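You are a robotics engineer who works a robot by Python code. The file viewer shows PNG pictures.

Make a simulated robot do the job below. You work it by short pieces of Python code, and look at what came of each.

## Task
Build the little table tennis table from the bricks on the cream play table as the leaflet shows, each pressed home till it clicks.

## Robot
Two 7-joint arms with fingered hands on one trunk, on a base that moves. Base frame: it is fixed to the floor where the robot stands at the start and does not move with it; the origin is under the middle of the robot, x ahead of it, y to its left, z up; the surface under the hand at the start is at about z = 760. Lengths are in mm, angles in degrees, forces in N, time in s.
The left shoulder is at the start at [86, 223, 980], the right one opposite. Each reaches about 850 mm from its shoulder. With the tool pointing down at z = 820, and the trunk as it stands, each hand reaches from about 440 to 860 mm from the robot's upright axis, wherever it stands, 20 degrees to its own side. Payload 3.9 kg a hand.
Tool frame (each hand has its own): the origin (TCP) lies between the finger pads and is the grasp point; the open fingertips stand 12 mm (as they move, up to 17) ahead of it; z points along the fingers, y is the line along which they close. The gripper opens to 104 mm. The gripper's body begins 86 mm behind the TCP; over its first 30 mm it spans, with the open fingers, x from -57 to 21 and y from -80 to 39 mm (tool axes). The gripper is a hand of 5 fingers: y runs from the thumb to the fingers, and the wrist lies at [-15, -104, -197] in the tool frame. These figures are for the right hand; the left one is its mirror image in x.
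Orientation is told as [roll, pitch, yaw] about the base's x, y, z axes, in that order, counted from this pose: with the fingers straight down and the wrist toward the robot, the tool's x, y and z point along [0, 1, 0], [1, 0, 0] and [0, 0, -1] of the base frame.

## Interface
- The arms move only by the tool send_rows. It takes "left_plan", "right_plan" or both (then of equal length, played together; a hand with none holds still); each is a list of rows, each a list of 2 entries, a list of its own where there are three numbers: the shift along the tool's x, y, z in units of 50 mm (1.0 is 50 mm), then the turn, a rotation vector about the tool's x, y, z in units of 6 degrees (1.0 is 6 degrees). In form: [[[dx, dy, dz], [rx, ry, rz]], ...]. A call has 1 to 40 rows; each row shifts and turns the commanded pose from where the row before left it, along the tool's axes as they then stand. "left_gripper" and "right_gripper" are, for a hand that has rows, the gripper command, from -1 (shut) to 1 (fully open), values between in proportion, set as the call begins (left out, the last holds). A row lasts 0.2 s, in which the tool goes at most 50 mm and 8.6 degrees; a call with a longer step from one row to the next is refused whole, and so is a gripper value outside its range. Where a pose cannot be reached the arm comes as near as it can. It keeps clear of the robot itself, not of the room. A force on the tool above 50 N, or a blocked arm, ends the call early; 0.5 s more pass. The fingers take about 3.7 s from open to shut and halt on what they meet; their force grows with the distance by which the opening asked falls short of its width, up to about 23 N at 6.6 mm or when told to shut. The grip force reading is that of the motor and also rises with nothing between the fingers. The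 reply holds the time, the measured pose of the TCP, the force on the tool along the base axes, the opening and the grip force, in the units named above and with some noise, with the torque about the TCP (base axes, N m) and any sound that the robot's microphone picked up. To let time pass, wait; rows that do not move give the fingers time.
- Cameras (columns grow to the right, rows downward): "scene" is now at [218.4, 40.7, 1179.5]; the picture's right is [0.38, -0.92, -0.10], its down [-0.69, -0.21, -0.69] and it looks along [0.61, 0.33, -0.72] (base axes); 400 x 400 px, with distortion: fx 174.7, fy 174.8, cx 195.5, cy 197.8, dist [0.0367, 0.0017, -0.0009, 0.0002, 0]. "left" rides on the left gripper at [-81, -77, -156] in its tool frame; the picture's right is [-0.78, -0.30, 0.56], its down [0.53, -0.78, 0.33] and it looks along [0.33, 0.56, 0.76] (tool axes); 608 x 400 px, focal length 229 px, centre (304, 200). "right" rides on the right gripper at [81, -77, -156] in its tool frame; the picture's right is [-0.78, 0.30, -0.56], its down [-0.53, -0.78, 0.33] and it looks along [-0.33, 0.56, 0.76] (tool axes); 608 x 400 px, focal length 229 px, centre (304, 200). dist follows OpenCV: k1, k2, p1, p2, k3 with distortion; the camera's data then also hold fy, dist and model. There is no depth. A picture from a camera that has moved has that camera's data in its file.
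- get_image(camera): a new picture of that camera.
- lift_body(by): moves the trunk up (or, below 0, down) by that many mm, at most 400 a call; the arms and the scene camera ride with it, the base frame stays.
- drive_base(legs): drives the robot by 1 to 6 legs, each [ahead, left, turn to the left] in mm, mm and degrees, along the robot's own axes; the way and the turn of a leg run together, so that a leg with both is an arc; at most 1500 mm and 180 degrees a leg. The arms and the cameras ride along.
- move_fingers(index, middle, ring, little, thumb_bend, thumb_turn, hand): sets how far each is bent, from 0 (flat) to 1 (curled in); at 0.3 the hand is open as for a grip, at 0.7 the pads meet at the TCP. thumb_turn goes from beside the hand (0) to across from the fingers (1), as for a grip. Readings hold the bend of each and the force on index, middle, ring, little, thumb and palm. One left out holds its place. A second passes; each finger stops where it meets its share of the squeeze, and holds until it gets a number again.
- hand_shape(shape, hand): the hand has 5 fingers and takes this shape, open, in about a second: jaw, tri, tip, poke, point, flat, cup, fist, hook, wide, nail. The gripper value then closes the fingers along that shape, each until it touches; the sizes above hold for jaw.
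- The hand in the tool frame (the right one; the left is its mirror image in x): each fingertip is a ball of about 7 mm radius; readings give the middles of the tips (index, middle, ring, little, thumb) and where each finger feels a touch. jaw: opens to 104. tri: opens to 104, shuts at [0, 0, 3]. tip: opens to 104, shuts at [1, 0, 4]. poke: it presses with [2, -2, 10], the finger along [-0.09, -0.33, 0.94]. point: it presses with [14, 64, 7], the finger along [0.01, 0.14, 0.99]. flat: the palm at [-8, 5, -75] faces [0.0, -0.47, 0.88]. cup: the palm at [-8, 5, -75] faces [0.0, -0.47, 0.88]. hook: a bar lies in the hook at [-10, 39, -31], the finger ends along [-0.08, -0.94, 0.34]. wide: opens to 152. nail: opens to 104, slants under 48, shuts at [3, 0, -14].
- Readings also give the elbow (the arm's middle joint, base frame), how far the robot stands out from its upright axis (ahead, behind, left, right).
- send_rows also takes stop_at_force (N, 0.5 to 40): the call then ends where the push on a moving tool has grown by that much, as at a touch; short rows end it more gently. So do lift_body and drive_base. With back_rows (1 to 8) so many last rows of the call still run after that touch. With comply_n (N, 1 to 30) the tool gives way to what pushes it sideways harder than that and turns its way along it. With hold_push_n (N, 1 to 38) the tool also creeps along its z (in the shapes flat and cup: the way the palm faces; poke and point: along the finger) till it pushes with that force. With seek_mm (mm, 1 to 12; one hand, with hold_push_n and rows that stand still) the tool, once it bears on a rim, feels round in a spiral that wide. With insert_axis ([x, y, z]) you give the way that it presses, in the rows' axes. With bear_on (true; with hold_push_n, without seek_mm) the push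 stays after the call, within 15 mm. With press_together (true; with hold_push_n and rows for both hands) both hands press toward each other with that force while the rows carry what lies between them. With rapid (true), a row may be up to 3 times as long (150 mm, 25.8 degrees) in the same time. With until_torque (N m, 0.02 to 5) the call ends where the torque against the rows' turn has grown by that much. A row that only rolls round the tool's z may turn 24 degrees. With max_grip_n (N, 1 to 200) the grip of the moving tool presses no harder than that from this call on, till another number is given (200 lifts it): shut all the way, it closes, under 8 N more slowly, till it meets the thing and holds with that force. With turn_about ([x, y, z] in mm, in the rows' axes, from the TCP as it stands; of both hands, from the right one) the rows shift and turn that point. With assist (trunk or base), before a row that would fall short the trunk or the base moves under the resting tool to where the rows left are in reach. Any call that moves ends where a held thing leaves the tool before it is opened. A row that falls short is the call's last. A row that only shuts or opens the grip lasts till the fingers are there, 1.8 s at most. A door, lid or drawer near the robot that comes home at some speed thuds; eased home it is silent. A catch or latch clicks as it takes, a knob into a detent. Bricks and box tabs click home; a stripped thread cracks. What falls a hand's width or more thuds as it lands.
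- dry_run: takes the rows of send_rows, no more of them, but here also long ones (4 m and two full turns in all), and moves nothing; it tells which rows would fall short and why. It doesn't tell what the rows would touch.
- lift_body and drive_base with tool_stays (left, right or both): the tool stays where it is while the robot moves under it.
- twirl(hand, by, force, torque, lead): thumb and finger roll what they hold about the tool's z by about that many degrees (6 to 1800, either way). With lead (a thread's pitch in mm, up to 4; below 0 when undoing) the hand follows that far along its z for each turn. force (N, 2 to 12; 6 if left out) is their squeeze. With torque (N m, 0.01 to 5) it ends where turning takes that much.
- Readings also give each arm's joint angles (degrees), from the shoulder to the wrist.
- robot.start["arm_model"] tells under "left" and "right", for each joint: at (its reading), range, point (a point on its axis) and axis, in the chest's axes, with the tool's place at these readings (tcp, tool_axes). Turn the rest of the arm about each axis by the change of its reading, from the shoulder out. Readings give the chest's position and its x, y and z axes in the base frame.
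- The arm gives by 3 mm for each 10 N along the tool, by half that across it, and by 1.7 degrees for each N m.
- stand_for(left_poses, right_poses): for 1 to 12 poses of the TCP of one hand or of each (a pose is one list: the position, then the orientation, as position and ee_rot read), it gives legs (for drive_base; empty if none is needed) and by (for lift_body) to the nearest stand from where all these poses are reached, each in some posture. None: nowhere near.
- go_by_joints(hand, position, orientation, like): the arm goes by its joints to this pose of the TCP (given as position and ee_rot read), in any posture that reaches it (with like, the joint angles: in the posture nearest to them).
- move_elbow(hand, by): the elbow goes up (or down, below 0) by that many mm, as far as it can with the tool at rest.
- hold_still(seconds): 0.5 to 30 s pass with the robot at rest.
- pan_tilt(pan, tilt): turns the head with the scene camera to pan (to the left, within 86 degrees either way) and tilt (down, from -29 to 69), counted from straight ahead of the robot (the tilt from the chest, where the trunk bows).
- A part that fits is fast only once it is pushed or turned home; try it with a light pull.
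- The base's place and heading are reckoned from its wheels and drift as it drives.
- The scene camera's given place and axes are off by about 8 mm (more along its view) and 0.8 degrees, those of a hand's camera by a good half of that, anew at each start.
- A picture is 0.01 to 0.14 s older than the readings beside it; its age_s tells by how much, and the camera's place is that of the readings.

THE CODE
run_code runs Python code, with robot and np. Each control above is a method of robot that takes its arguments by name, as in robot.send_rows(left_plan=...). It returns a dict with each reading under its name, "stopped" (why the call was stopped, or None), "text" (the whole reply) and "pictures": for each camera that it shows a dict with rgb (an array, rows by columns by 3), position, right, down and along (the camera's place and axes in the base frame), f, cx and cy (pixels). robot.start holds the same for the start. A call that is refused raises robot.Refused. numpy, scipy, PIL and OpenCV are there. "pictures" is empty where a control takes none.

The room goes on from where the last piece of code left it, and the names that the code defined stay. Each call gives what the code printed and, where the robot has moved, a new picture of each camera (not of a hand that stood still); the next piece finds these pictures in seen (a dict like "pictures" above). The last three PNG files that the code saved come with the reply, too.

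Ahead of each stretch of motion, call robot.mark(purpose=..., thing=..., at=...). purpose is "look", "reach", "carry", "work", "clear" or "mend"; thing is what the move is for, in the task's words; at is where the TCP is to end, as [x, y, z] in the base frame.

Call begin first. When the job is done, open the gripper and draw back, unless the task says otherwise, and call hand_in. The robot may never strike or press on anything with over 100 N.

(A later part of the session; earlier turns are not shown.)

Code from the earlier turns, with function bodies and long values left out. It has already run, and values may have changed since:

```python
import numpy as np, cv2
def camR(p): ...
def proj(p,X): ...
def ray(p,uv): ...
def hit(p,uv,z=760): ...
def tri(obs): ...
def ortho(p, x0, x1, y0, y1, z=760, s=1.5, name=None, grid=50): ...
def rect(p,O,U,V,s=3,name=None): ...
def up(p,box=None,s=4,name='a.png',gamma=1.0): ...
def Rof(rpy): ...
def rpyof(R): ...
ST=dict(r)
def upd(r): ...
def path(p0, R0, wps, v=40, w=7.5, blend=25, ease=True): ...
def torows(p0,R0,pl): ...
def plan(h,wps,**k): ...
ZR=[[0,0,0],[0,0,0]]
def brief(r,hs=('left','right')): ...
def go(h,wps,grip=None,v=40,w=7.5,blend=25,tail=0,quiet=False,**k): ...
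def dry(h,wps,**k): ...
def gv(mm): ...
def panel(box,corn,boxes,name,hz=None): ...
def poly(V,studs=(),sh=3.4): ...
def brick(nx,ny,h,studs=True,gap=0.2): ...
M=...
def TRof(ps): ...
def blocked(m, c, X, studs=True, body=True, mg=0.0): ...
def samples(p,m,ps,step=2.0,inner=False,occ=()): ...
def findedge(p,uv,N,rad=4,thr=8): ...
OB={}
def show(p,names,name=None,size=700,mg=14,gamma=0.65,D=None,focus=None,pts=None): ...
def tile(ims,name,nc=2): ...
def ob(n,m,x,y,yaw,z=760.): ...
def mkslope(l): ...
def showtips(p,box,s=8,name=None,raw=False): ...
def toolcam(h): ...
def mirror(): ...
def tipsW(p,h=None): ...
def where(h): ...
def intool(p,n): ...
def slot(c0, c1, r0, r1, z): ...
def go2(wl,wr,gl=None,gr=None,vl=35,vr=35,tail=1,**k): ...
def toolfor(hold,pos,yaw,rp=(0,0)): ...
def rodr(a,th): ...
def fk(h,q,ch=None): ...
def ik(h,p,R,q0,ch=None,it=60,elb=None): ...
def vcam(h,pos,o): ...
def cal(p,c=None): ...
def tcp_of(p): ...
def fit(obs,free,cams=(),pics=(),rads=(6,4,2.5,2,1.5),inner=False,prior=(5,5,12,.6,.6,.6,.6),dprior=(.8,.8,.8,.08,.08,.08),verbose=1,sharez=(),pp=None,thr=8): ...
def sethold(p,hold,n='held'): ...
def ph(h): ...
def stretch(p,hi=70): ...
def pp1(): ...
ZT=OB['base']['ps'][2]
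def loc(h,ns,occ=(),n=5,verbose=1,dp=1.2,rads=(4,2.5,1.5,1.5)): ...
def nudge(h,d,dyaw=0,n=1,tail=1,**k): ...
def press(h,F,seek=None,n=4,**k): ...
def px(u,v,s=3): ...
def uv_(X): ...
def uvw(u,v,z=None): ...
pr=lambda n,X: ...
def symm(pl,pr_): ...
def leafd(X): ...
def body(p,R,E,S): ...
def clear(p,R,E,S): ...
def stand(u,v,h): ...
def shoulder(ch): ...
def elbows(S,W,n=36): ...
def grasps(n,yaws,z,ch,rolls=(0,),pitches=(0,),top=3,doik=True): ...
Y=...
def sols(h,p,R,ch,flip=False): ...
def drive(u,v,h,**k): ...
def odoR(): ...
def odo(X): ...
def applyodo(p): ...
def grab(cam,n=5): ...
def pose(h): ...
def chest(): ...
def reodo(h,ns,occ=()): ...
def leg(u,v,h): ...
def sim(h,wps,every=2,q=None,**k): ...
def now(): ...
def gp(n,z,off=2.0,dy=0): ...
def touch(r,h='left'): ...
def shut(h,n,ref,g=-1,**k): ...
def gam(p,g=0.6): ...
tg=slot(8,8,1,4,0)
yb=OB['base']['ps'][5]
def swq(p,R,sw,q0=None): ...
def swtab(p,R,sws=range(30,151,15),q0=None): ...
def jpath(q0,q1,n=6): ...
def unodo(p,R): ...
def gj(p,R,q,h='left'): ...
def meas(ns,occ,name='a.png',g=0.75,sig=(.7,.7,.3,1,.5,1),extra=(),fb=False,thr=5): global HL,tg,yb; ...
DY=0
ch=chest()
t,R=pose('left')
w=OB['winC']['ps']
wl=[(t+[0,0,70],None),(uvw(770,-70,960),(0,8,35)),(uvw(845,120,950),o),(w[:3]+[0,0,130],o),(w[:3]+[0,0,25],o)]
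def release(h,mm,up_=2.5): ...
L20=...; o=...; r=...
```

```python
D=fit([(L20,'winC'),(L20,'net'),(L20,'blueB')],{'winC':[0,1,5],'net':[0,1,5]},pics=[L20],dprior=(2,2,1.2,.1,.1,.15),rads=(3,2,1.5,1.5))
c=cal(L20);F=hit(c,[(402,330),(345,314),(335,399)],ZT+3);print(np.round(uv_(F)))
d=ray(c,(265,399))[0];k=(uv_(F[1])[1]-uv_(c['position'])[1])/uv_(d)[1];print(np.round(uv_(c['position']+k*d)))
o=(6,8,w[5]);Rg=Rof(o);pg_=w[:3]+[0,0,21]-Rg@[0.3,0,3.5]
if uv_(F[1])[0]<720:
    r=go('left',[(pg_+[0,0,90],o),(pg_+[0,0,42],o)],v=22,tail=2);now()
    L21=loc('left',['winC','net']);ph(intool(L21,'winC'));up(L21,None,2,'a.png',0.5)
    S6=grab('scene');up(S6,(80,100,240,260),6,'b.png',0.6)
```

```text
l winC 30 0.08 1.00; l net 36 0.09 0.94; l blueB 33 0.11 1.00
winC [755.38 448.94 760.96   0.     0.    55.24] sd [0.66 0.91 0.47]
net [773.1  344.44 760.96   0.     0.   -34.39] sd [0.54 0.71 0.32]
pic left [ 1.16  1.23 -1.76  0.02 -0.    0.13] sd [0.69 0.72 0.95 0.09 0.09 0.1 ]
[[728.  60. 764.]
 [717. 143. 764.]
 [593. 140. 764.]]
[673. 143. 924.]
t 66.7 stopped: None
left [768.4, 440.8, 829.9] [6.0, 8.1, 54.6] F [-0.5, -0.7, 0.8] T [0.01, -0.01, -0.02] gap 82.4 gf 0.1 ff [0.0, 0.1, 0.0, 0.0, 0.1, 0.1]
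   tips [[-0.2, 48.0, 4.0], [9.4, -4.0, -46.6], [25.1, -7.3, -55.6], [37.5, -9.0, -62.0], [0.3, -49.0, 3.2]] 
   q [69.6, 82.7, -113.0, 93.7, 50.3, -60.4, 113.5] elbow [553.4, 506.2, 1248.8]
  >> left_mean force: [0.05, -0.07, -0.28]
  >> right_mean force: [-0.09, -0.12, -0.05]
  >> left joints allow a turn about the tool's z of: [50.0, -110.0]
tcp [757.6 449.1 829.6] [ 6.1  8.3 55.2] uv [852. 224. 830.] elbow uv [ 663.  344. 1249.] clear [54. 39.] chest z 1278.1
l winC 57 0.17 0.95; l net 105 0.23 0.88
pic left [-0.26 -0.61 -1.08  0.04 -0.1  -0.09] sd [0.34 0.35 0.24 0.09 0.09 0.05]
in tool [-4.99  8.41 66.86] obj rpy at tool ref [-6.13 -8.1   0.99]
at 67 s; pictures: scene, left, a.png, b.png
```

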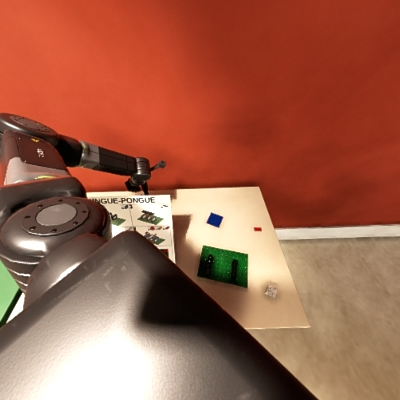

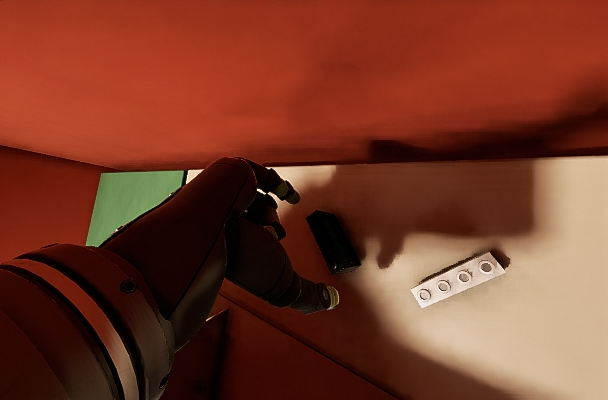

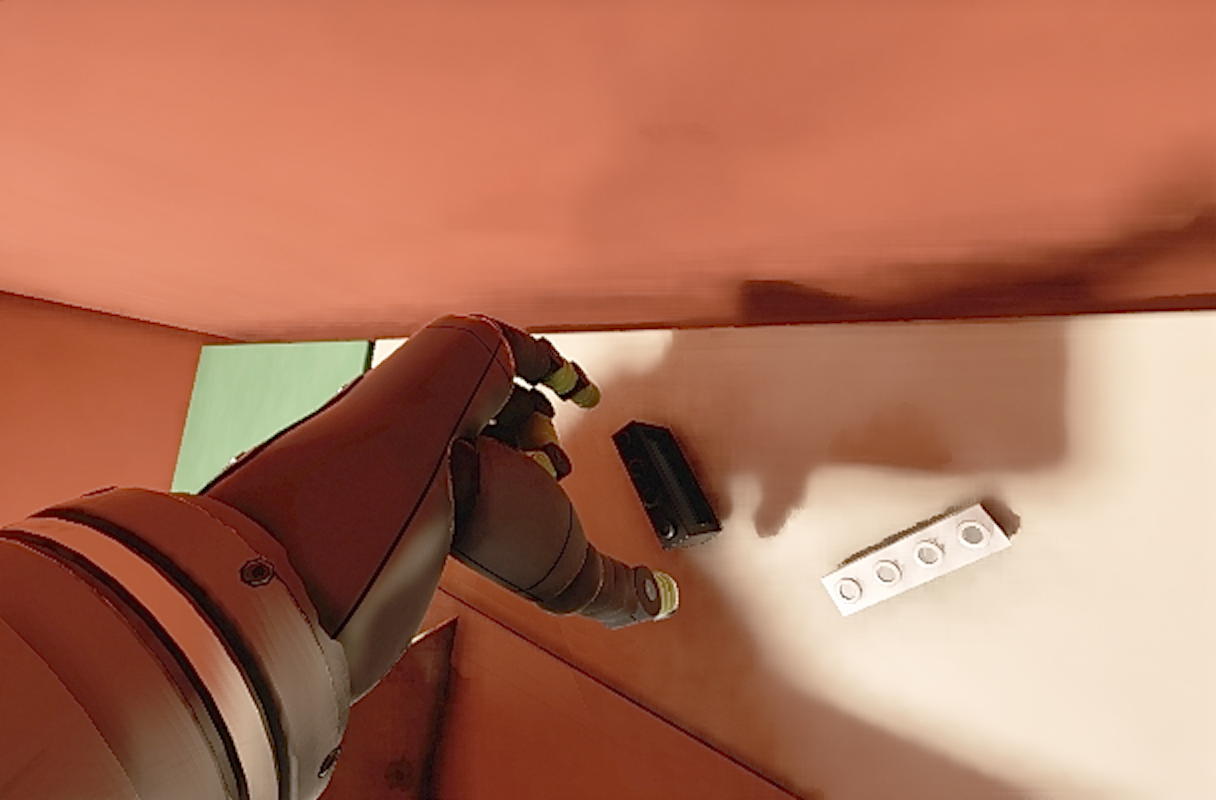

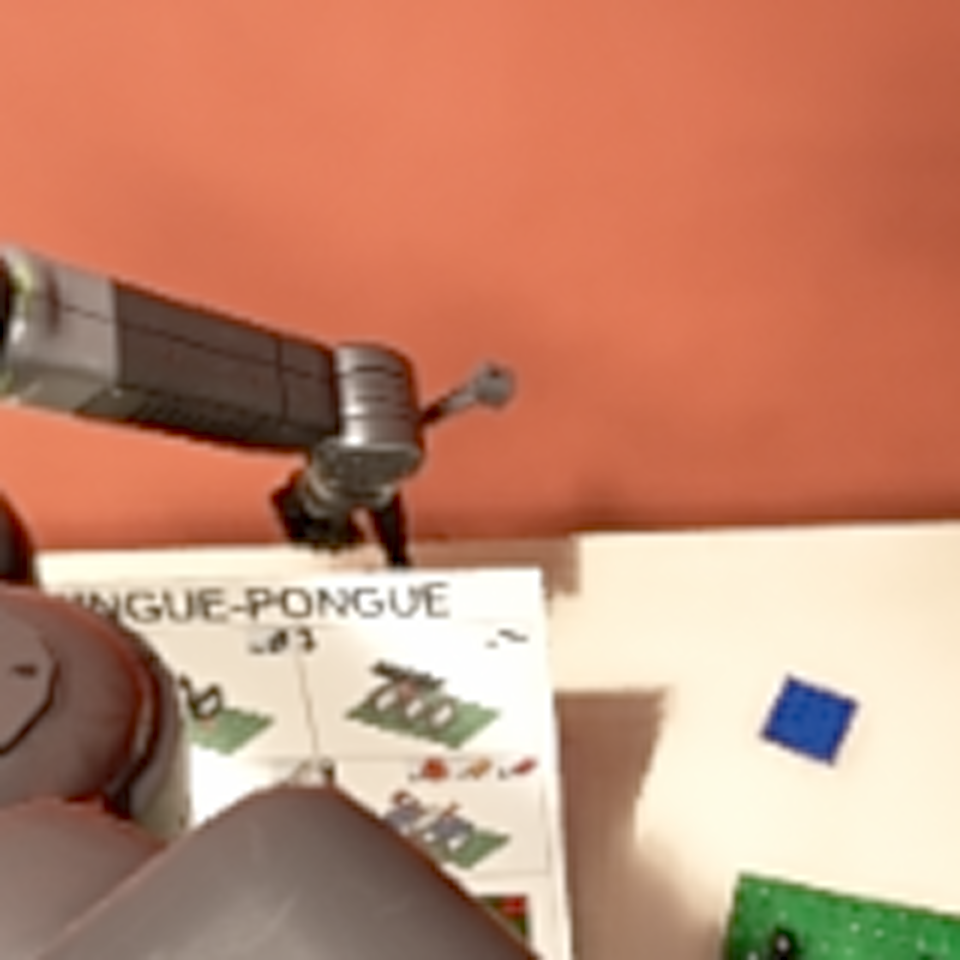

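```python
D=fit([(L20,'winC'),(L20,'net'),(L20,'blueB'),(L21,'winC'),(L21,'net')],{'winC':[0,1,5],'net':[0,1,5]},pics=[L20,L21],dprior=(2,2,1.2,.1,.1,.15),rads=(2,1.5,1.5))
o=(6,5,w[5]);Rg=Rof(o);pg_=w[:3]+[0,0,21]-Rg@[0.3,0,3.5]
r=go('left',[(pg_+[0,0,28],o),(pg_,o)],v=12,tail=1,stop_at_force=5);now()
L22=loc('left',['winC','net']);t,R=pose('left');e=(t-pg_)@Rg;print('err in tool',e)
if r['stopped'] is None and abs(e[0])<2 and abs(e[1])<4:
    L23=shut('left','winC',L22)
    q=gam(L23,0.75);D=fit([(q,'held')],{'held':[0,1,5]},rads=(4,3,2,1.5,1.5),thr=4);HL=intool(L23,'held');ph(HL)
    tile([show(q,['held'],D=D,gamma=0.6),show(stretch(L23,50),[],focus=['held'])],'a.png')
```

```text
l winC 30 0.13 1.00; l net 36 0.14 0.94; l blueB 33 0.12 1.00; l winC 59 0.15 0.86; l net 105 0.14 0.90
winC [755.46 449.97 760.96   0.     0.    55.15] sd [0.57 0.7  0.22]
net [773.28 344.77 760.96   0.     0.   -34.08] sd [0.52 0.64 0.14]
pic left [ 1.34  1.22 -1.    0.06  0.01  0.11] sd [0.67 0.71 0.81 0.09 0.09 0.09]
pic left [ 0.09 -0.42 -0.65  0.11 -0.06  0.03] sd [0.62 0.7  0.28 0.09 0.09 0.12]
t 69.0 stopped: None
left [764.9, 443.2, 786.6] [6.3, 5.1, 54.4] F [-0.3, 0.6, -1.1] T [0.01, 0.01, 0.0] gap 82.4 gf 0.0 ff [0.0, 0.1, 0.0, 0.0, 0.0, 0.0]
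   tips [[-0.2, 48.0, 4.0], [9.4, -4.0, -46.6], [25.1, -7.3, -55.6], [37.5, -9.0, -62.0], [0.3, -49.0, 3.2]] 
   q [68.2, 76.1, -120.6, 89.0, 45.3, -56.3, 123.4] elbow [572.5, 485.2, 1231.8]
  >> left joints allow a turn about the tool's z of: [150.0, -100.0]
tcp [754.9 449.5 786.4] [ 6.4  5.  54.9] uv [849. 225. 786.] elbow uv [ 676.  319. 1232.] clear [30. 44.] chest z 1278.2
l winC 25 0.10 1.00; l net 139 0.16 0.91
pic left [ 0.8   0.97 -0.51  0.06  0.03  0.05] sd [0.28 0.24 0.17 0.08 0.09 0.04]
err in tool [ 0.98793113  0.20111238 -0.58235567]
t 70.7 stopped: None
left [764.8, 442.9, 786.9] [6.3, 5.0, 54.4] F [0.5, -0.1, 0.1] T [0.01, -0.01, 0.01] gap 55.0 gf 23.3 ff [21.5, 0.0, 0.0, 0.0, 21.5, 0.0]
   tips [[0.0, 35.9, 3.7], [8.8, -2.9, -54.1], [24.7, -7.0, -61.4], [35.8, -8.4, -66.8], [-0.1, -36.1, 2.3]] 
   q [68.3, 76.1, -120.6, 89.1, 45.3, -56.4, 123.4] elbow [572.5, 485.2, 1231.8]
  >> left_mean force: [-0.06, 0.04, 0.26]
  >> left_touch: [[-0.3, 31.6, 4.1], -, -, -, [0.7, -32.6, 2.9]]
  >> right_mean force: [-0.05, -0.06, 0.02]
  >> left joints allow a turn about the tool's z of: [150.0, -100.0]
l held 65 0.11 0.92
held [754.95 450.11 760.96   0.     0.    54.78] sd [0.06 0.09 0.17]
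in tool [-2.47  1.73 25.3 ] obj rpy at tool ref [-6.46 -4.9   0.33]
at 71 s; pictures: scene, left, a.png
```

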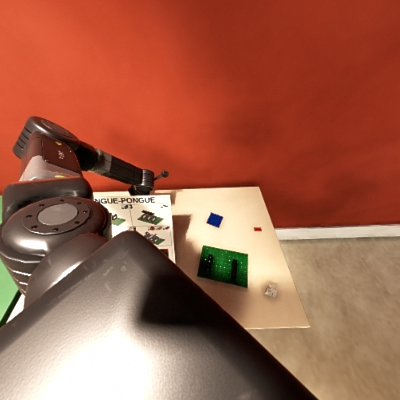

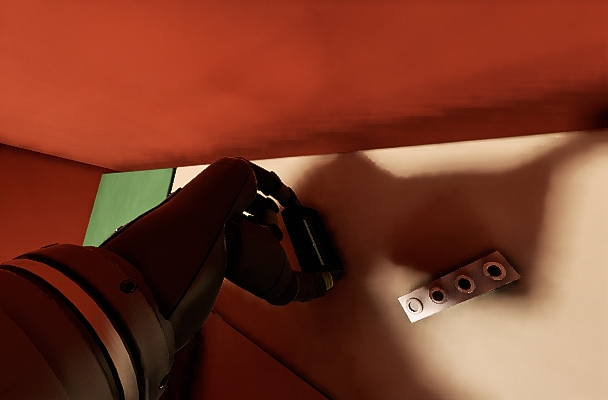

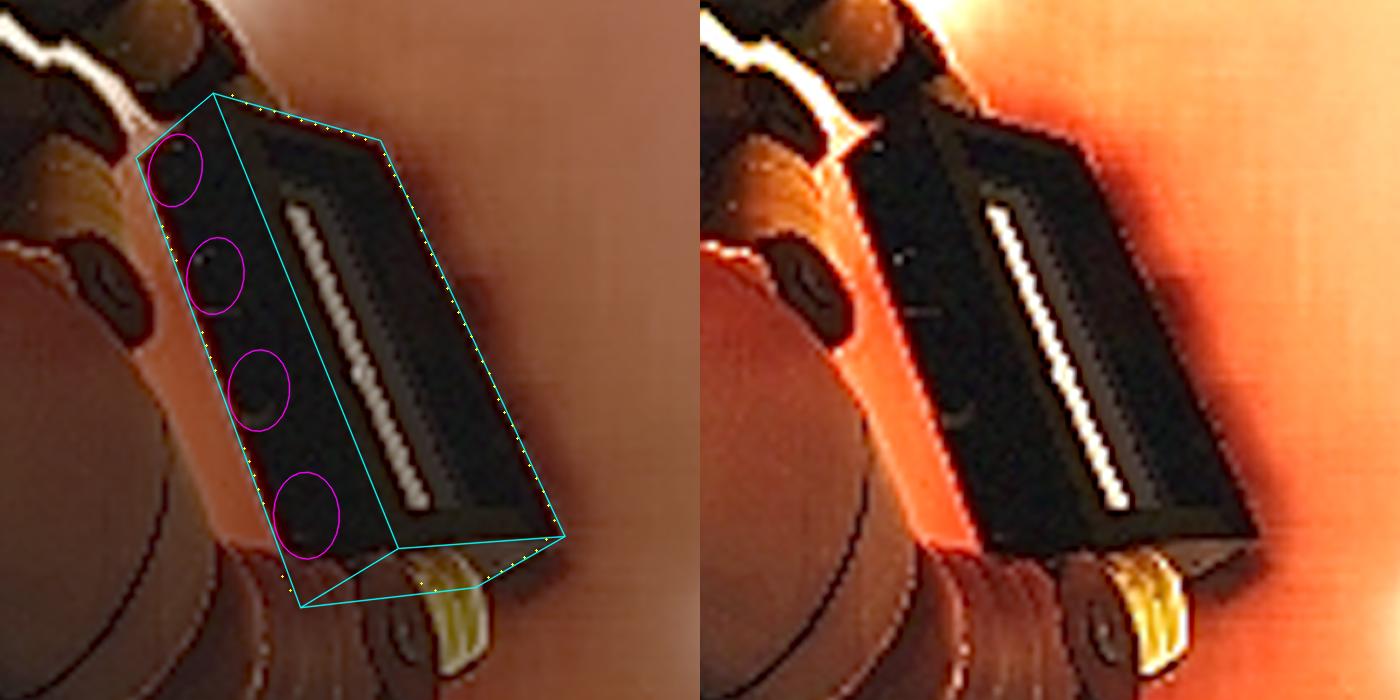

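```python
SL=(5,5,1,4,0);tg=slot(*SL);yb=OB['base']['ps'][5];p_,R_=toolfor(HL,tg+[0,0,8],yb);t,R=pose('left');print(rpyof(R_))
wl=[(t+[0,0,100],None),(uvw(835,100,930),None),(uvw(770,-70,930),(6,5,35)),(p_+[0,0,60],R_),(p_,R_)]
sim('left',wl,blend=40);swtab(p_,R_,range(45,106,15),q0=[62,14,-123,111,25,-98,145])
```

```text
[6.45184606 4.9096257  1.97914098]
0 [850. 226. 802.] [  70.   78. -120.   90.   46.  -58.  122.] err 0 0 el [ 673.  324. 1239.] wr [ 787.  165. 1008.] clear [35. 43.]
2 [850. 223. 868.] [  78.   86. -116.  100.   48.  -68.  114.] err 0 0 el [ 650.  357. 1261.] wr [ 786.  162. 1074.] clear [52. 44.]
4 [843. 168. 906.] [  82.   83. -113.  105.   51.  -78.  115.] err 0 0 el [ 662.  342. 1263.] wr [ 780.  108. 1112.] clear [68. 50.]
6 [832.  96. 927.] [  84.   74. -110.  106.   55.  -86.  120.] err 0 0 el [ 689.  299. 1261.] wr [ 768.   36. 1133.] clear [75. 61.]
8 [806.  24. 930.] [  84.   65. -110.  109.   54.  -89.  122.] err 0 0 el [ 710.  252. 1257.] wr [ 734.  -25. 1136.] clear [62. 83.]
10 [778. -46. 930.] [  84.   55. -109.  108.   54.  -90.  123.] err 0 0 el [ 724.  195. 1251.] wr [ 699.  -84. 1136.] clear [ 88. 108.]
12 [720. -80. 916.] [  82.   48. -110.  114.   51.  -92.  127.] err 0 0 el [ 726.  160. 1239.] wr [ 637. -105. 1123.] clear [ 91. 162.]
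14 [647. -94. 897.] [  78.   41. -113.  121.   45.  -95.  133.] err 0 0 el [ 723.  124. 1218.] wr [ 561. -105. 1103.] clear [ 96. 179.]
16 [ 574. -108.  877.] [  73.   31. -116.  125.   40. -100.  137.] err 0 0 el [ 708.   73. 1189.] wr [ 487. -105. 1083.] clear [ 91. 194.]
18 [ 517. -119.  845.] [  68.   22. -119.  122.   35. -101.  140.] err 0 0 el [ 682.   29. 1154.] wr [ 430. -105. 1051.] clear [ 71. 220.]
20 [ 515. -120.  801.] [  64.   20. -122.  116.   31.  -97.  140.] err 0 0 el [ 670.   28. 1131.] wr [ 428. -106. 1007.] clear [ 51. 232.]
45 [  85.   -0. -147.  116.   47.  -77.  164.] err 0 0 el [ 631.  -85. 1231.] clear [131. 271.]
60 [  81.    4. -143.  116.   45.  -82.  159.] err 0 0 el [ 646.  -64. 1213.] clear [131. 256.]
75 [  73.   13. -133.  116.   38.  -90.  150.] err 0 0 el [ 666.  -16. 1171.] clear [105. 236.]
90 [  63.   21. -121.  116.   30.  -98.  139.] err 0 0 el [ 670.   33. 1127.] clear [ 45. 232.]
105 [  51.   26. -107.  116.   21. -103.  127.] err 0 0 el [ 656.   80. 1082.] clear [  4. 246.]
at 71 s; pictures: none, as the robot has not moved
```

```python
robot.mark(purpose="carry",thing="third black window brick",at=np.round(unodo(p_-[0,0,8],R_)[0]).tolist())
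r=go('left',wl[:3]+[(p_+[0,0,55],R_)],v=35,blend=40,tail=1);now()
L24=meas(['base','red','clear','blueB'],['w2','w8'],sig=(.7,.7,.3,1,1,1))
p_,R_=toolfor(HL,tg+[0,0,7],yb);sim('left',[(p_,R_)],every=1)
```

```text
t 76.2 stopped: None
left [533.1, 19.5, 857.1] [6.3, 4.8, 1.5] F [0.0, -0.2, 0.5] T [0.05, 0.0, -0.01] gap 54.4 gf 23.0 ff [21.4, 0.0, 0.0, 0.0, 21.5, 0.0]
   tips [[0.0, 35.9, 3.7], [9.0, -1.2, -57.5], [25.4, -5.0, -65.3], [36.1, -5.8, -71.1], [-0.1, -36.1, 2.3]] 
   q [68.4, 22.1, -118.0, 124.7, 36.0, -103.5, 139.8] elbow [657.2, 209.2, 1154.8]
  >> left_touch: [[-0.5, 32.5, 4.5], -, -, -, [-0.8, -32.3, 3.3]]
  >> left joints allow a turn about the tool's z of: [100.0, -40.0]
tcp [527.3  26.9 856.3] [6.3 4.8 2.3] uv [ 514. -119.  856.] elbow uv [ 684.   30. 1155.] clear [ 72. 218.] chest z 1278.6
l base 160 0.16 0.94; l red 28 0.02 1.00; l clear 64 0.18 0.77; l blueB 26 0.15 1.00
pic left [ 2.13 -1.6  -0.45  0.12 -0.04 -0.2 ] sd [0.19 0.25 0.25 0.05 0.05 0.02]
l held 61 0.09 0.90
held [529.54  25.85 830.6    0.08  -0.06   1.68] sd [0.14 0.14 0.25 0.31 0.62 0.36]
in tool [-2.39  1.81 25.32] obj rpy at tool ref [-6.32 -4.82  0.13]
ERR [ 2.42 -0.51 63.24  0.08 -0.06 -0.08]
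0 [ 515. -120.  828.] [  66.   21. -120.  120.   33. -100.  140.] err 0 0 el [ 677.   29. 1143.] wr [ 429. -106. 1034.] clear [ 61. 225.]
1 [ 514. -120.  800.] [  63.   20. -122.  116.   30.  -97.  140.] err 0 0 el [ 670.   29. 1129.] wr [ 428. -105. 1006.] clear [ 49. 232.]
at 76 s; pictures: scene, left, a.png
```

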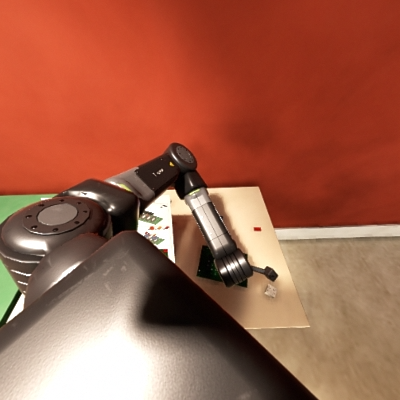

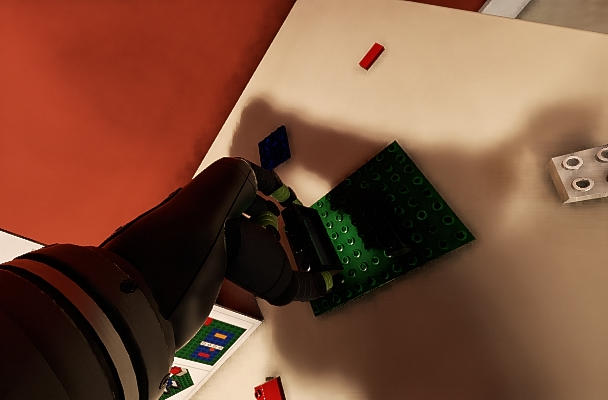

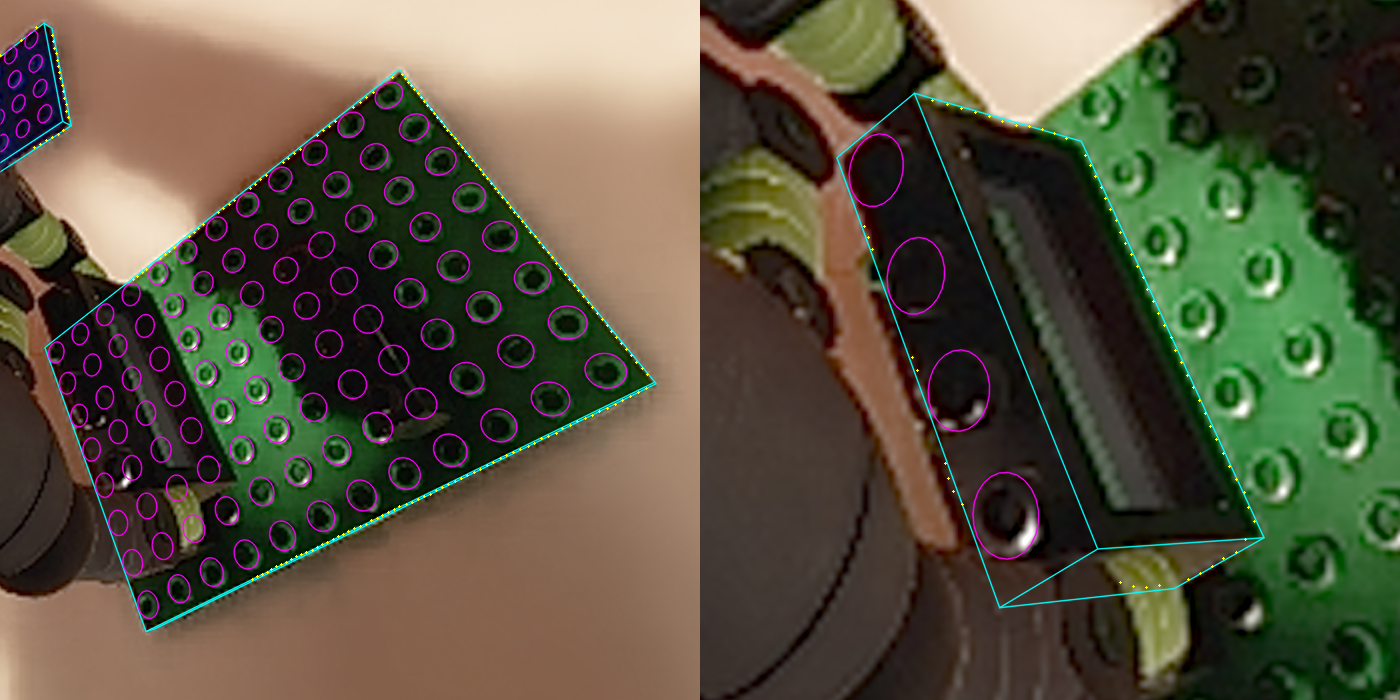

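```python
r=go('left',[(p_+[0,0,25],R_),(p_,R_)],v=20,tail=2,quiet=True);now()
L25=meas(['base','red','clear','blueB'],['w2','w8'],fb=True)
```

```text
tcp [524.1  26.3 799.5] [6.4 4.8 2.2] uv [ 511. -118.  799.] elbow uv [ 670.   29. 1127.] clear [ 47. 232.] chest z 1278.5
l base 156 0.06 1.00; l red 34 0.06 1.00; l clear 50 0.64 0.42; l blueB 29 0.20 1.00
base [542.25  19.72 760.96   0.     0.     1.3 ] sd [0.12 0.09 0.05]
pic left [ 0.88  0.91  0.68 -0.25 -0.02 -0.35] sd [0.19 0.25 0.25 0.05 0.05 0.04]
l held 21 0.07 0.95
held [525.48  26.3  774.2   -0.36   0.05   1.9 ] sd [0.15 0.4  0.26 0.7  0.46 0.44]
in tool [-2.62  1.98 25.34] obj rpy at tool ref [-6.49 -4.71  0.6 ]
ERR [-0.59 -1.06  6.84 -0.36  0.05  0.61]
at 78 s; pictures: scene, left, a.png
```

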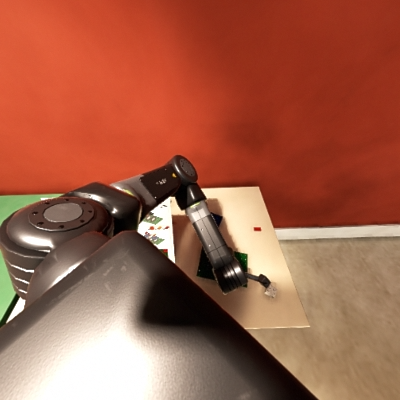

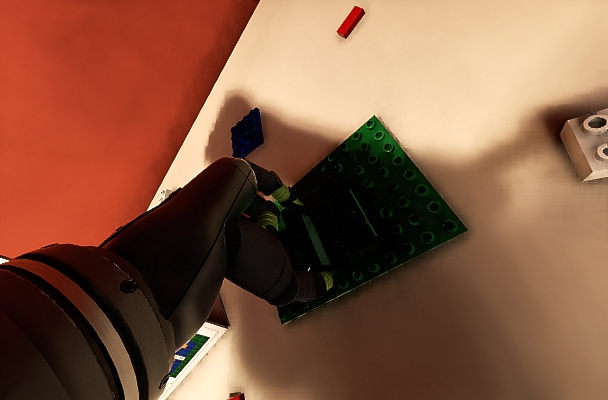

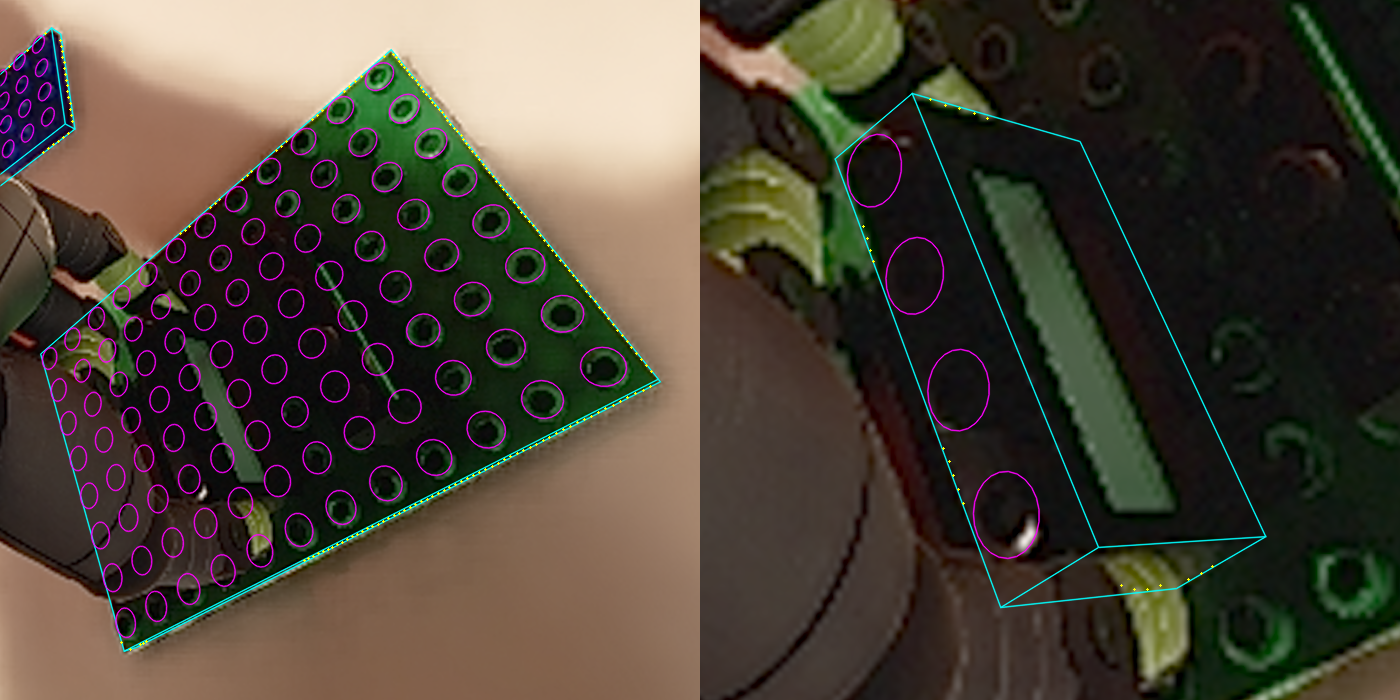

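```python
L25=meas(['base','red','blueB'],['w2','w8'],fb=True)
def seat(F=20,n=6,h0=4.8,comp=(0,0),sf=4,**k):
    p_,R_=toolfor(HL,tg+[comp[0],comp[1],h0],yb+DY)
    r=go('left',[(p_,R_),(p_-[0,0,h0+0.5],None)],v=2,blend=0,stop_at_force=sf,quiet=True);print(r['stopped'],r['left_position'],r['left_ft_force'],[l for l in r['text'].split('\n') if 'heard' in l])
    if F:return press('left',F,n=n,insert_axis=(R_.T@[0,0,-1]).tolist(),**k)
robot.mark(purpose="work",thing="third black window brick",at=np.round(unodo(p_-[0,0,7],R_)[0]).tolist())
r=seat()
L26=meas(['base','red','blueB'],['w2','w8'],fb=True)
```

```text
l base 156 0.07 0.99; l red 34 0.04 1.00; l blueB 29 0.12 1.00
base [542.58  18.71 760.96   0.     0.     1.56] sd [0.29 0.39 0.1 ]
pic left [ 2.14 -0.97  0.89 -0.11  0.12 -0.08] sd [0.49 0.69 0.28 0.07 0.07 0.1 ]
l held 20 0.08 0.90
held [525.73  25.16 774.48  -0.24   0.3    2.29] sd [0.15 0.4  0.26 0.71 0.46 0.45]
in tool [-2.61  1.9  25.37] obj rpy at tool ref [-6.53 -4.59  0.7 ]
ERR [-0.64 -1.11  7.12 -0.24  0.3   0.73]
stopped in row 5 (left hand): the force on the tool changed by as much as was asked; the commanded pose now lies on the row's line, as far along as the tool got [530.7, 20.7, 796.7] [-0.2, -0.5, 0.6] []
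t 80.6 stopped: None
left [531.8, 19.8, 791.1] [6.4, 4.1, 0.6] F [-1.0, 0.6, 18.6] T [0.03, 0.08, 0.03] gap 54.2 gf 22.9 ff [22.5, 0.0, 0.0, 0.1, 23.7, 0.0]
   tips [[0.9, 34.8, 3.7], [9.0, -1.2, -57.5], [25.4, -5.0, -65.3], [36.1, -5.8, -71.1], [-0.2, -37.4, 2.8]] 
   q [62.1, 19.9, -122.6, 114.7, 28.5, -97.3, 139.5] elbow [640.7, 206.1, 1121.6]
  >> left_mean force: [-0.58, 0.65, 12.06]
  >> left_touch: [[0.9, 30.7, 4.0], -, -, -, [0.4, -31.8, 3.3]]
  >> right_mean force: [-0.13, -0.04, 0.27]
  >> left joints allow a turn about the tool's z of: [100.0, -50.0]
  >> heard: click
l base 161 0.06 0.98; l red 34 0.04 0.82; l blueB 26 0.13 1.00
base [542.51  18.13 760.96   0.     0.     1.5 ] sd [0.35 0.44 0.1 ]
pic left [ 1.55 -1.1   1.17 -0.09  0.1  -0.03] sd [0.55 0.74 0.29 0.07 0.08 0.1 ]
l held 17 0.31 0.65
held [525.2   24.86 766.39   0.12  -0.63   2.64] sd [0.25 0.26 0.29 0.71 0.47 0.59]
in tool [-2.82  0.96 25.51] obj rpy at tool ref [-6.32 -4.65  1.97]
ERR [-1.1  -0.85 -0.96  0.12 -0.63  1.14]
at 81 s; pictures: scene, left, a.png
```

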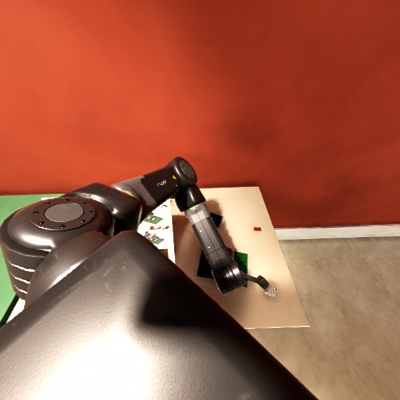

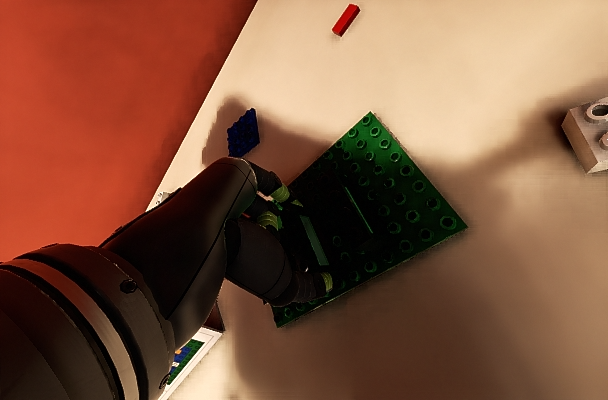

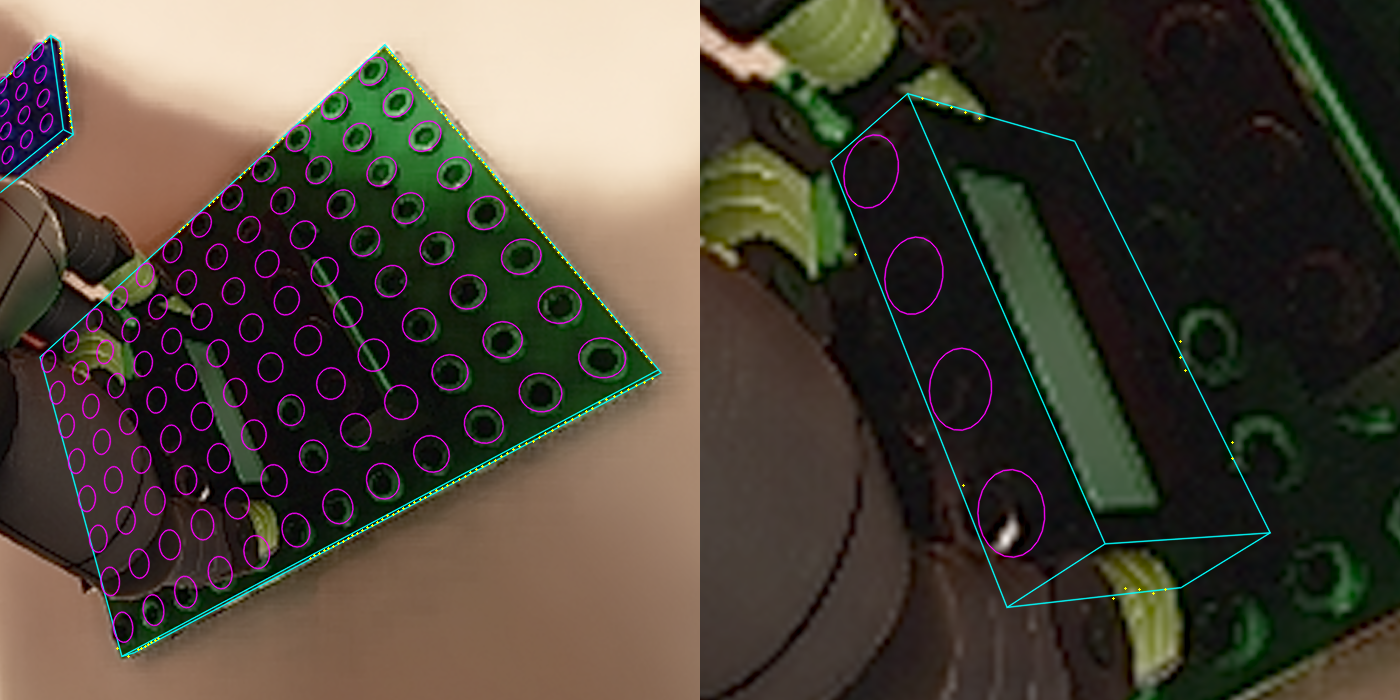

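```python
OB['w5']=dict(m=M['win'],ps=np.r_[tg,0,0,yb],slot=(5,5,1,4,0))
b=OB['black']['ps'];tb,Rb=TRof(b);gpt=tb+Rb@[0,-16,0]
_chest=chest
for sd in[(252,100,-42),(252,160,-42),(252,210,-42)]:
    ch=stand(*sd);print(sd,np.round(uv_(shoulder(ch))));chest=lambda:ch
    for ro in(5,10,15):
        R=Rof((ro,0,b[5]));print(' roll',ro);swtab(gpt+[0,0,10],R,(15,30,45),q0=[68,76,-120,89,45,-56,123])
    print(' place');swtab(slot(6,6,2,3,48),Rof((10,0,2)),(60,75,90),q0=[62,14,-123,111,25,-98,145])
    print(' blueB');swtab(OB['blueB']['ps'][:3]+[0,0,10],Rof((0,0,-11)),(45,60,75,90),q0=[62,14,-123,111,25,-98,145])
chest=_chest
```

```text
(252, 100, -42) [ 404.  256. 1277.]
 roll 5
15 [  81.   72. -147.   84.   53.  -52.  143.] err 0 0 el [ 689.  415. 1243.] clear [29. 41.]
30 [  81.   72. -147.   84.   53.  -52.  143.] err 0 0 el [ 689.  415. 1243.] clear [29. 41.]
45 [  56.   78. -113.   84.   47.  -59.  136.] err 0 0 el [ 666.  446. 1222.] clear [18. 41.]
 roll 10
15 [  81.   70. -147.   81.   60.  -54.  136.] err 0 0 el [ 696.  402. 1240.] clear [39. 29.]
30 [  81.   70. -147.   81.   60.  -54.  136.] err 0 0 el [ 696.  402. 1240.] clear [39. 29.]
45 [  59.   76. -116.   81.   53.  -61.  130.] err 0 0 el [ 674.  434. 1219.] clear [27. 29.]
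 roll 15
15 [  80.   67. -147.   77.   67.  -55.  129.] err 0 0 el [ 702.  387. 1236.] clear [47. 18.]
30 [  80.   67. -147.   77.   67.  -55.  129.] err 0 0 el [ 702.  388. 1236.] clear [47. 18.]
45 [  61.   73. -117.   77.   58.  -64.  124.] err 0 0 el [ 681.  422. 1214.] clear [37. 18.]
 place
60 [  83.  -11. -135.   92.   61.  -82.  143.] err 0 0 el [ 588.  -11. 1222.] clear [152. 314.]
75 [  75.   -4. -125.   92.   51.  -91.  137.] err 0 0 el [ 609.   18. 1180.] clear [117. 293.]
90 [  66.    1. -115.   92.   41.  -99.  129.] err 0 0 el [ 616.   49. 1135.] clear [ 70. 286.]
 blueB
45 [  82.   16. -143.   81.   33.  -46.  129.] err 0 0 el [ 691.  106. 1219.] clear [ 21. 145.]
60 [  75.   23. -129.   81.   30.  -51.  117.] err 0 0 el [ 700.  144. 1188.] clear [  3. 145.]
75 [  67.   28. -114.   81.   25.  -56.  106.] err 0 0 el [ 698.  177. 1152.] clear [-14. 145.]
90 [ 56.  31. -97.  81.  20. -60.  95.] err 0 0 el [ 684.  205. 1113.] clear [-26. 145.]
(252, 160, -42) [ 404.  316. 1277.]
 roll 5
15 [  82.   65. -147.   85.   57.  -56.  147.] err 0 0 el [ 707.  438. 1241.] clear [34. 41.]
30 [  82.   65. -147.   85.   57.  -56.  147.] err 0 0 el [ 707.  438. 1241.] clear [34. 41.]
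45 [  69.   71. -126.   85.   51.  -63.  142.] err 0 0 el [ 690.  467. 1221.] clear [26. 41.]
 roll 10
15 [  82.   63. -147.   82.   64.  -58.  140.] err 0 0 el [ 712.  425. 1238.] clear [43. 29.]
30 [  82.   63. -147.   82.   64.  -58.  140.] err 0 0 el [ 712.  425. 1238.] clear [43. 29.]
45 [  70.   68. -127.   82.   57.  -64.  135.] err 0 0 el [ 696.  455. 1219.] clear [35. 29.]
 roll 15
15 [  81.   60. -147.   78.   70.  -59.  133.] err 0 0 el [ 716.  410. 1234.] clear [52. 18.]
30 [  81.   60. -147.   78.   70.  -59.  133.] err 0 0 el [ 716.  410. 1234.] clear [52. 18.]
45 [  70.   66. -127.   78.   62.  -67.  129.] err 0 0 el [ 701.  442. 1214.] clear [44. 18.]
 place
60 [  81.  -16. -134.   77.   65.  -80.  133.] err 0 0 el [ 560.   34. 1214.] clear [152. 342.]
75 [  74.  -11. -123.   77.   54.  -88.  128.] err 0 0 el [ 578.   56. 1177.] clear [125. 324.]
90 [  66.   -6. -112.   77.   42.  -95.  122.] err 0 0 el [ 585.   80. 1136.] clear [ 90. 317.]
 blueB
45 [  80.    8. -142.   68.   44.  -42.  121.] err 0 0 el [ 664.  126. 1207.] clear [ 17. 145.]
60 [  75.   14. -129.   68.   39.  -48.  112.] err 0 0 el [ 675.  156. 1180.] clear [  2. 145.]
75 [  68.   18. -114.   68.   32.  -53.  102.] err 0 0 el [ 676.  183. 1148.] clear [-10. 145.]
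90 [ 59.  20. -99.  68.  26. -57.  93.] err 0 0 el [ 668.  206. 1114.] clear [-18. 145.]
(252, 210, -42) [ 404.  366. 1277.]
 roll 5
15 [  83.   59. -147.   85.   61.  -59.  149.] err 0 0 el [ 719.  451. 1238.] clear [37. 41.]
30 [  83.   59. -147.   85.   61.  -59.  149.] err 0 0 el [ 719.  451. 1238.] clear [37. 41.]
45 [  74.   63. -132.   85.   56.  -65.  145.] err 0 0 el [ 708.  478. 1221.] clear [31. 41.]
 roll 10
15 [  83.   56. -147.   81.   68.  -60.  142.] err 0 0 el [ 722.  438. 1236.] clear [46. 29.]
30 [  83.   56. -147.   81.   68.  -60.  142.] err 0 0 el [ 722.  438. 1236.] clear [46. 29.]
45 [  74.   61. -132.   81.   62.  -66.  139.] err 0 0 el [ 711.  466. 1218.] clear [40. 29.]
 roll 15
15 [  82.   54. -147.   77.   75.  -62.  135.] err 0 0 el [ 724.  424. 1232.] clear [54. 18.]
30 [  82.   54. -147.   77.   75.  -62.  135.] err 0 0 el [ 724.  424. 1232.] clear [54. 18.]
45 [  74.   59. -131.   77.   67.  -69.  132.] err 0 0 el [ 714.  454. 1213.] clear [48. 18.]
 place
60 [  78.  -22. -133.   62.   68.  -77.  124.] err 0 0 el [ 529.   72. 1201.] clear [152. 373.]
75 [  72.  -17. -122.   62.   56.  -85.  120.] err 0 0 el [ 544.   88. 1171.] clear [143. 358.]
90 [  65.  -14. -111.   62.   44.  -91.  115.] err 0 0 el [ 549.  106. 1138.] clear [117. 353.]
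 blueB
45 [  77.    0. -142.   54.   56.  -39.  110.] err 0 0 el [ 633.  147. 1190.] clear [ 15. 145.]
60 [  73.    5. -128.   54.   48.  -45.  104.] err 0 0 el [ 643.  169. 1168.] clear [  4. 145.]
75 [  67.    8. -114.   54.   39.  -49.   97.] err 0 0 el [ 646.  189. 1143.] clear [ -5. 145.]
90 [  61.   10. -100.   54.   31.  -53.   89.] err 0 0 el [ 641.  206. 1115.] clear [-11. 145.]
at 81 s; pictures: none, as the robot has not moved
```

```python
t,R=pose('left')
robot.mark(purpose="clear",thing="third black window brick",at=np.round(unodo(t+[0,0,70],R)[0]).tolist())
r=release('left',78)
if max(r['left_finger forces'])<1:
    robot.mark(purpose="reach",thing="long black plate",at=np.round(unodo(gpt+[0,0,10],R)[0]).tolist())
    r=go('left',[(t+[0,0,70],None),(uvw(770,-70,960),(5,3,40)),(uvw(830,100,965),(7,0,65))],blend=40);now()
    t,R=pose('left')
    if min(clear(t,R,odo(ST['left_elbow']),shoulder(chest())))>40:
        l=leg(248,140,-42.6);print(l,uv_(odo(ST['robot x, y, heading'][:2]+[0])))
```

```text
released gap 77.5 [0.0, 0.0, 0.1, 0.0, 0.0, 0.0] [-0.1, -0.6, -1.2] None []
t 86.1 stopped: None
left [780.5, 315.9, 962.0] [7.0, -0.1, 64.4] F [-0.4, -0.6, 1.0] T [-0.01, -0.01, -0.01] gap 77.2 gf 0.0 ff [0.0, 0.0, 0.0, 0.1, 0.1, 0.0]
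   tips [[1.5, 46.4, 3.6], [9.0, -3.9, -47.0], [24.7, -7.5, -55.6], [36.4, -8.2, -61.8], [0.2, -46.5, 3.3]] 
   q [85.9, 72.5, -106.6, 107.5, 57.4, -99.4, 128.0] elbow [599.3, 464.6, 1262.8]
  >> left joints allow a turn about the tool's z of: [270.0, -60.0]
tcp [772.1 322.6 963.8] [ 6.9 -0.1 65. ] uv [831.  99. 964.] elbow uv [ 697.  292. 1263.] clear [85. 65.] chest z 1276.6
[-104.6686466337324, 114.09900181703112, 0.01349433899877539] [247.79717991 -14.8356114    0.        ]
at 86 s; pictures: scene, left
```

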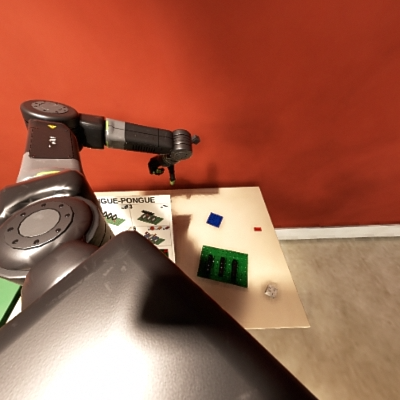

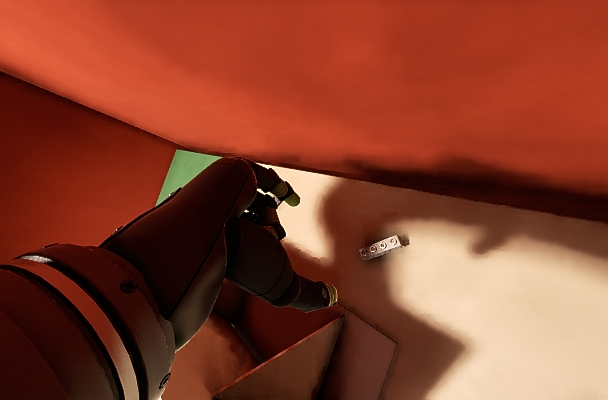

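```python
r=drive(250,140,-42.6)
L27=grab('left');show(L27,['net','black'],'a.png',size=900);now()
R5=reodo('right',['base','blueB','red'],['w2','w5','w8'])
tile([show(R5,['base','blueB','red','w2','w5','w8'],D=R5['D']),show(R5,['w2','w5','w8'],gamma=0.45)],'b.png');now()
```

```text
leg [-103.2  115.5    0. ]
t 88.1 stopped: None
left [738.4, 469.6, 962.6] [6.9, 0.0, 64.6] F [0.7, 0.6, -0.8] T [-0.04, -0.01, -0.03] gap 77.2 gf 0.0 ff [0.0, 0.1, 0.0, 0.1, 0.0, 0.2]
   tips [[1.5, 46.4, 3.6], [9.0, -3.9, -47.0], [24.7, -7.5, -55.6], [36.4, -8.2, -61.8], [0.2, -46.5, 3.3]] 
   q [85.8, 72.4, -106.6, 107.5, 57.5, -99.4, 128.1] elbow [556.8, 616.5, 1262.3]
base uv [253. 135.   0.] -42.9 [177.2, 215.3, 1277.6] [-391.0, 0.0]
tcp [727.9 476.5 962.6] [ 6.9 -0.  65.2] uv [831. 259. 963.] elbow uv [ 696.  449. 1262.] clear [84. 65.] chest z 1277.6
r base 126 0.10 0.98; r blueB 28 0.08 1.00; r red 16 0.20 1.00
pic right [ 3.76  0.07 -1.19 -0.21 -0.03  0.14] sd [0.62 0.61 0.54 0.06 0.06 0.05]
ODO [-2.21  7.37  0.62]
tcp [730.  477.3 962.6] [ 6.9 -0.  65.3] uv [833. 259. 963.] elbow uv [ 698.  449. 1262.] clear [86. 63.] chest z 1277.6
at 88 s; pictures: scene, right, left, a.png, b.png
```

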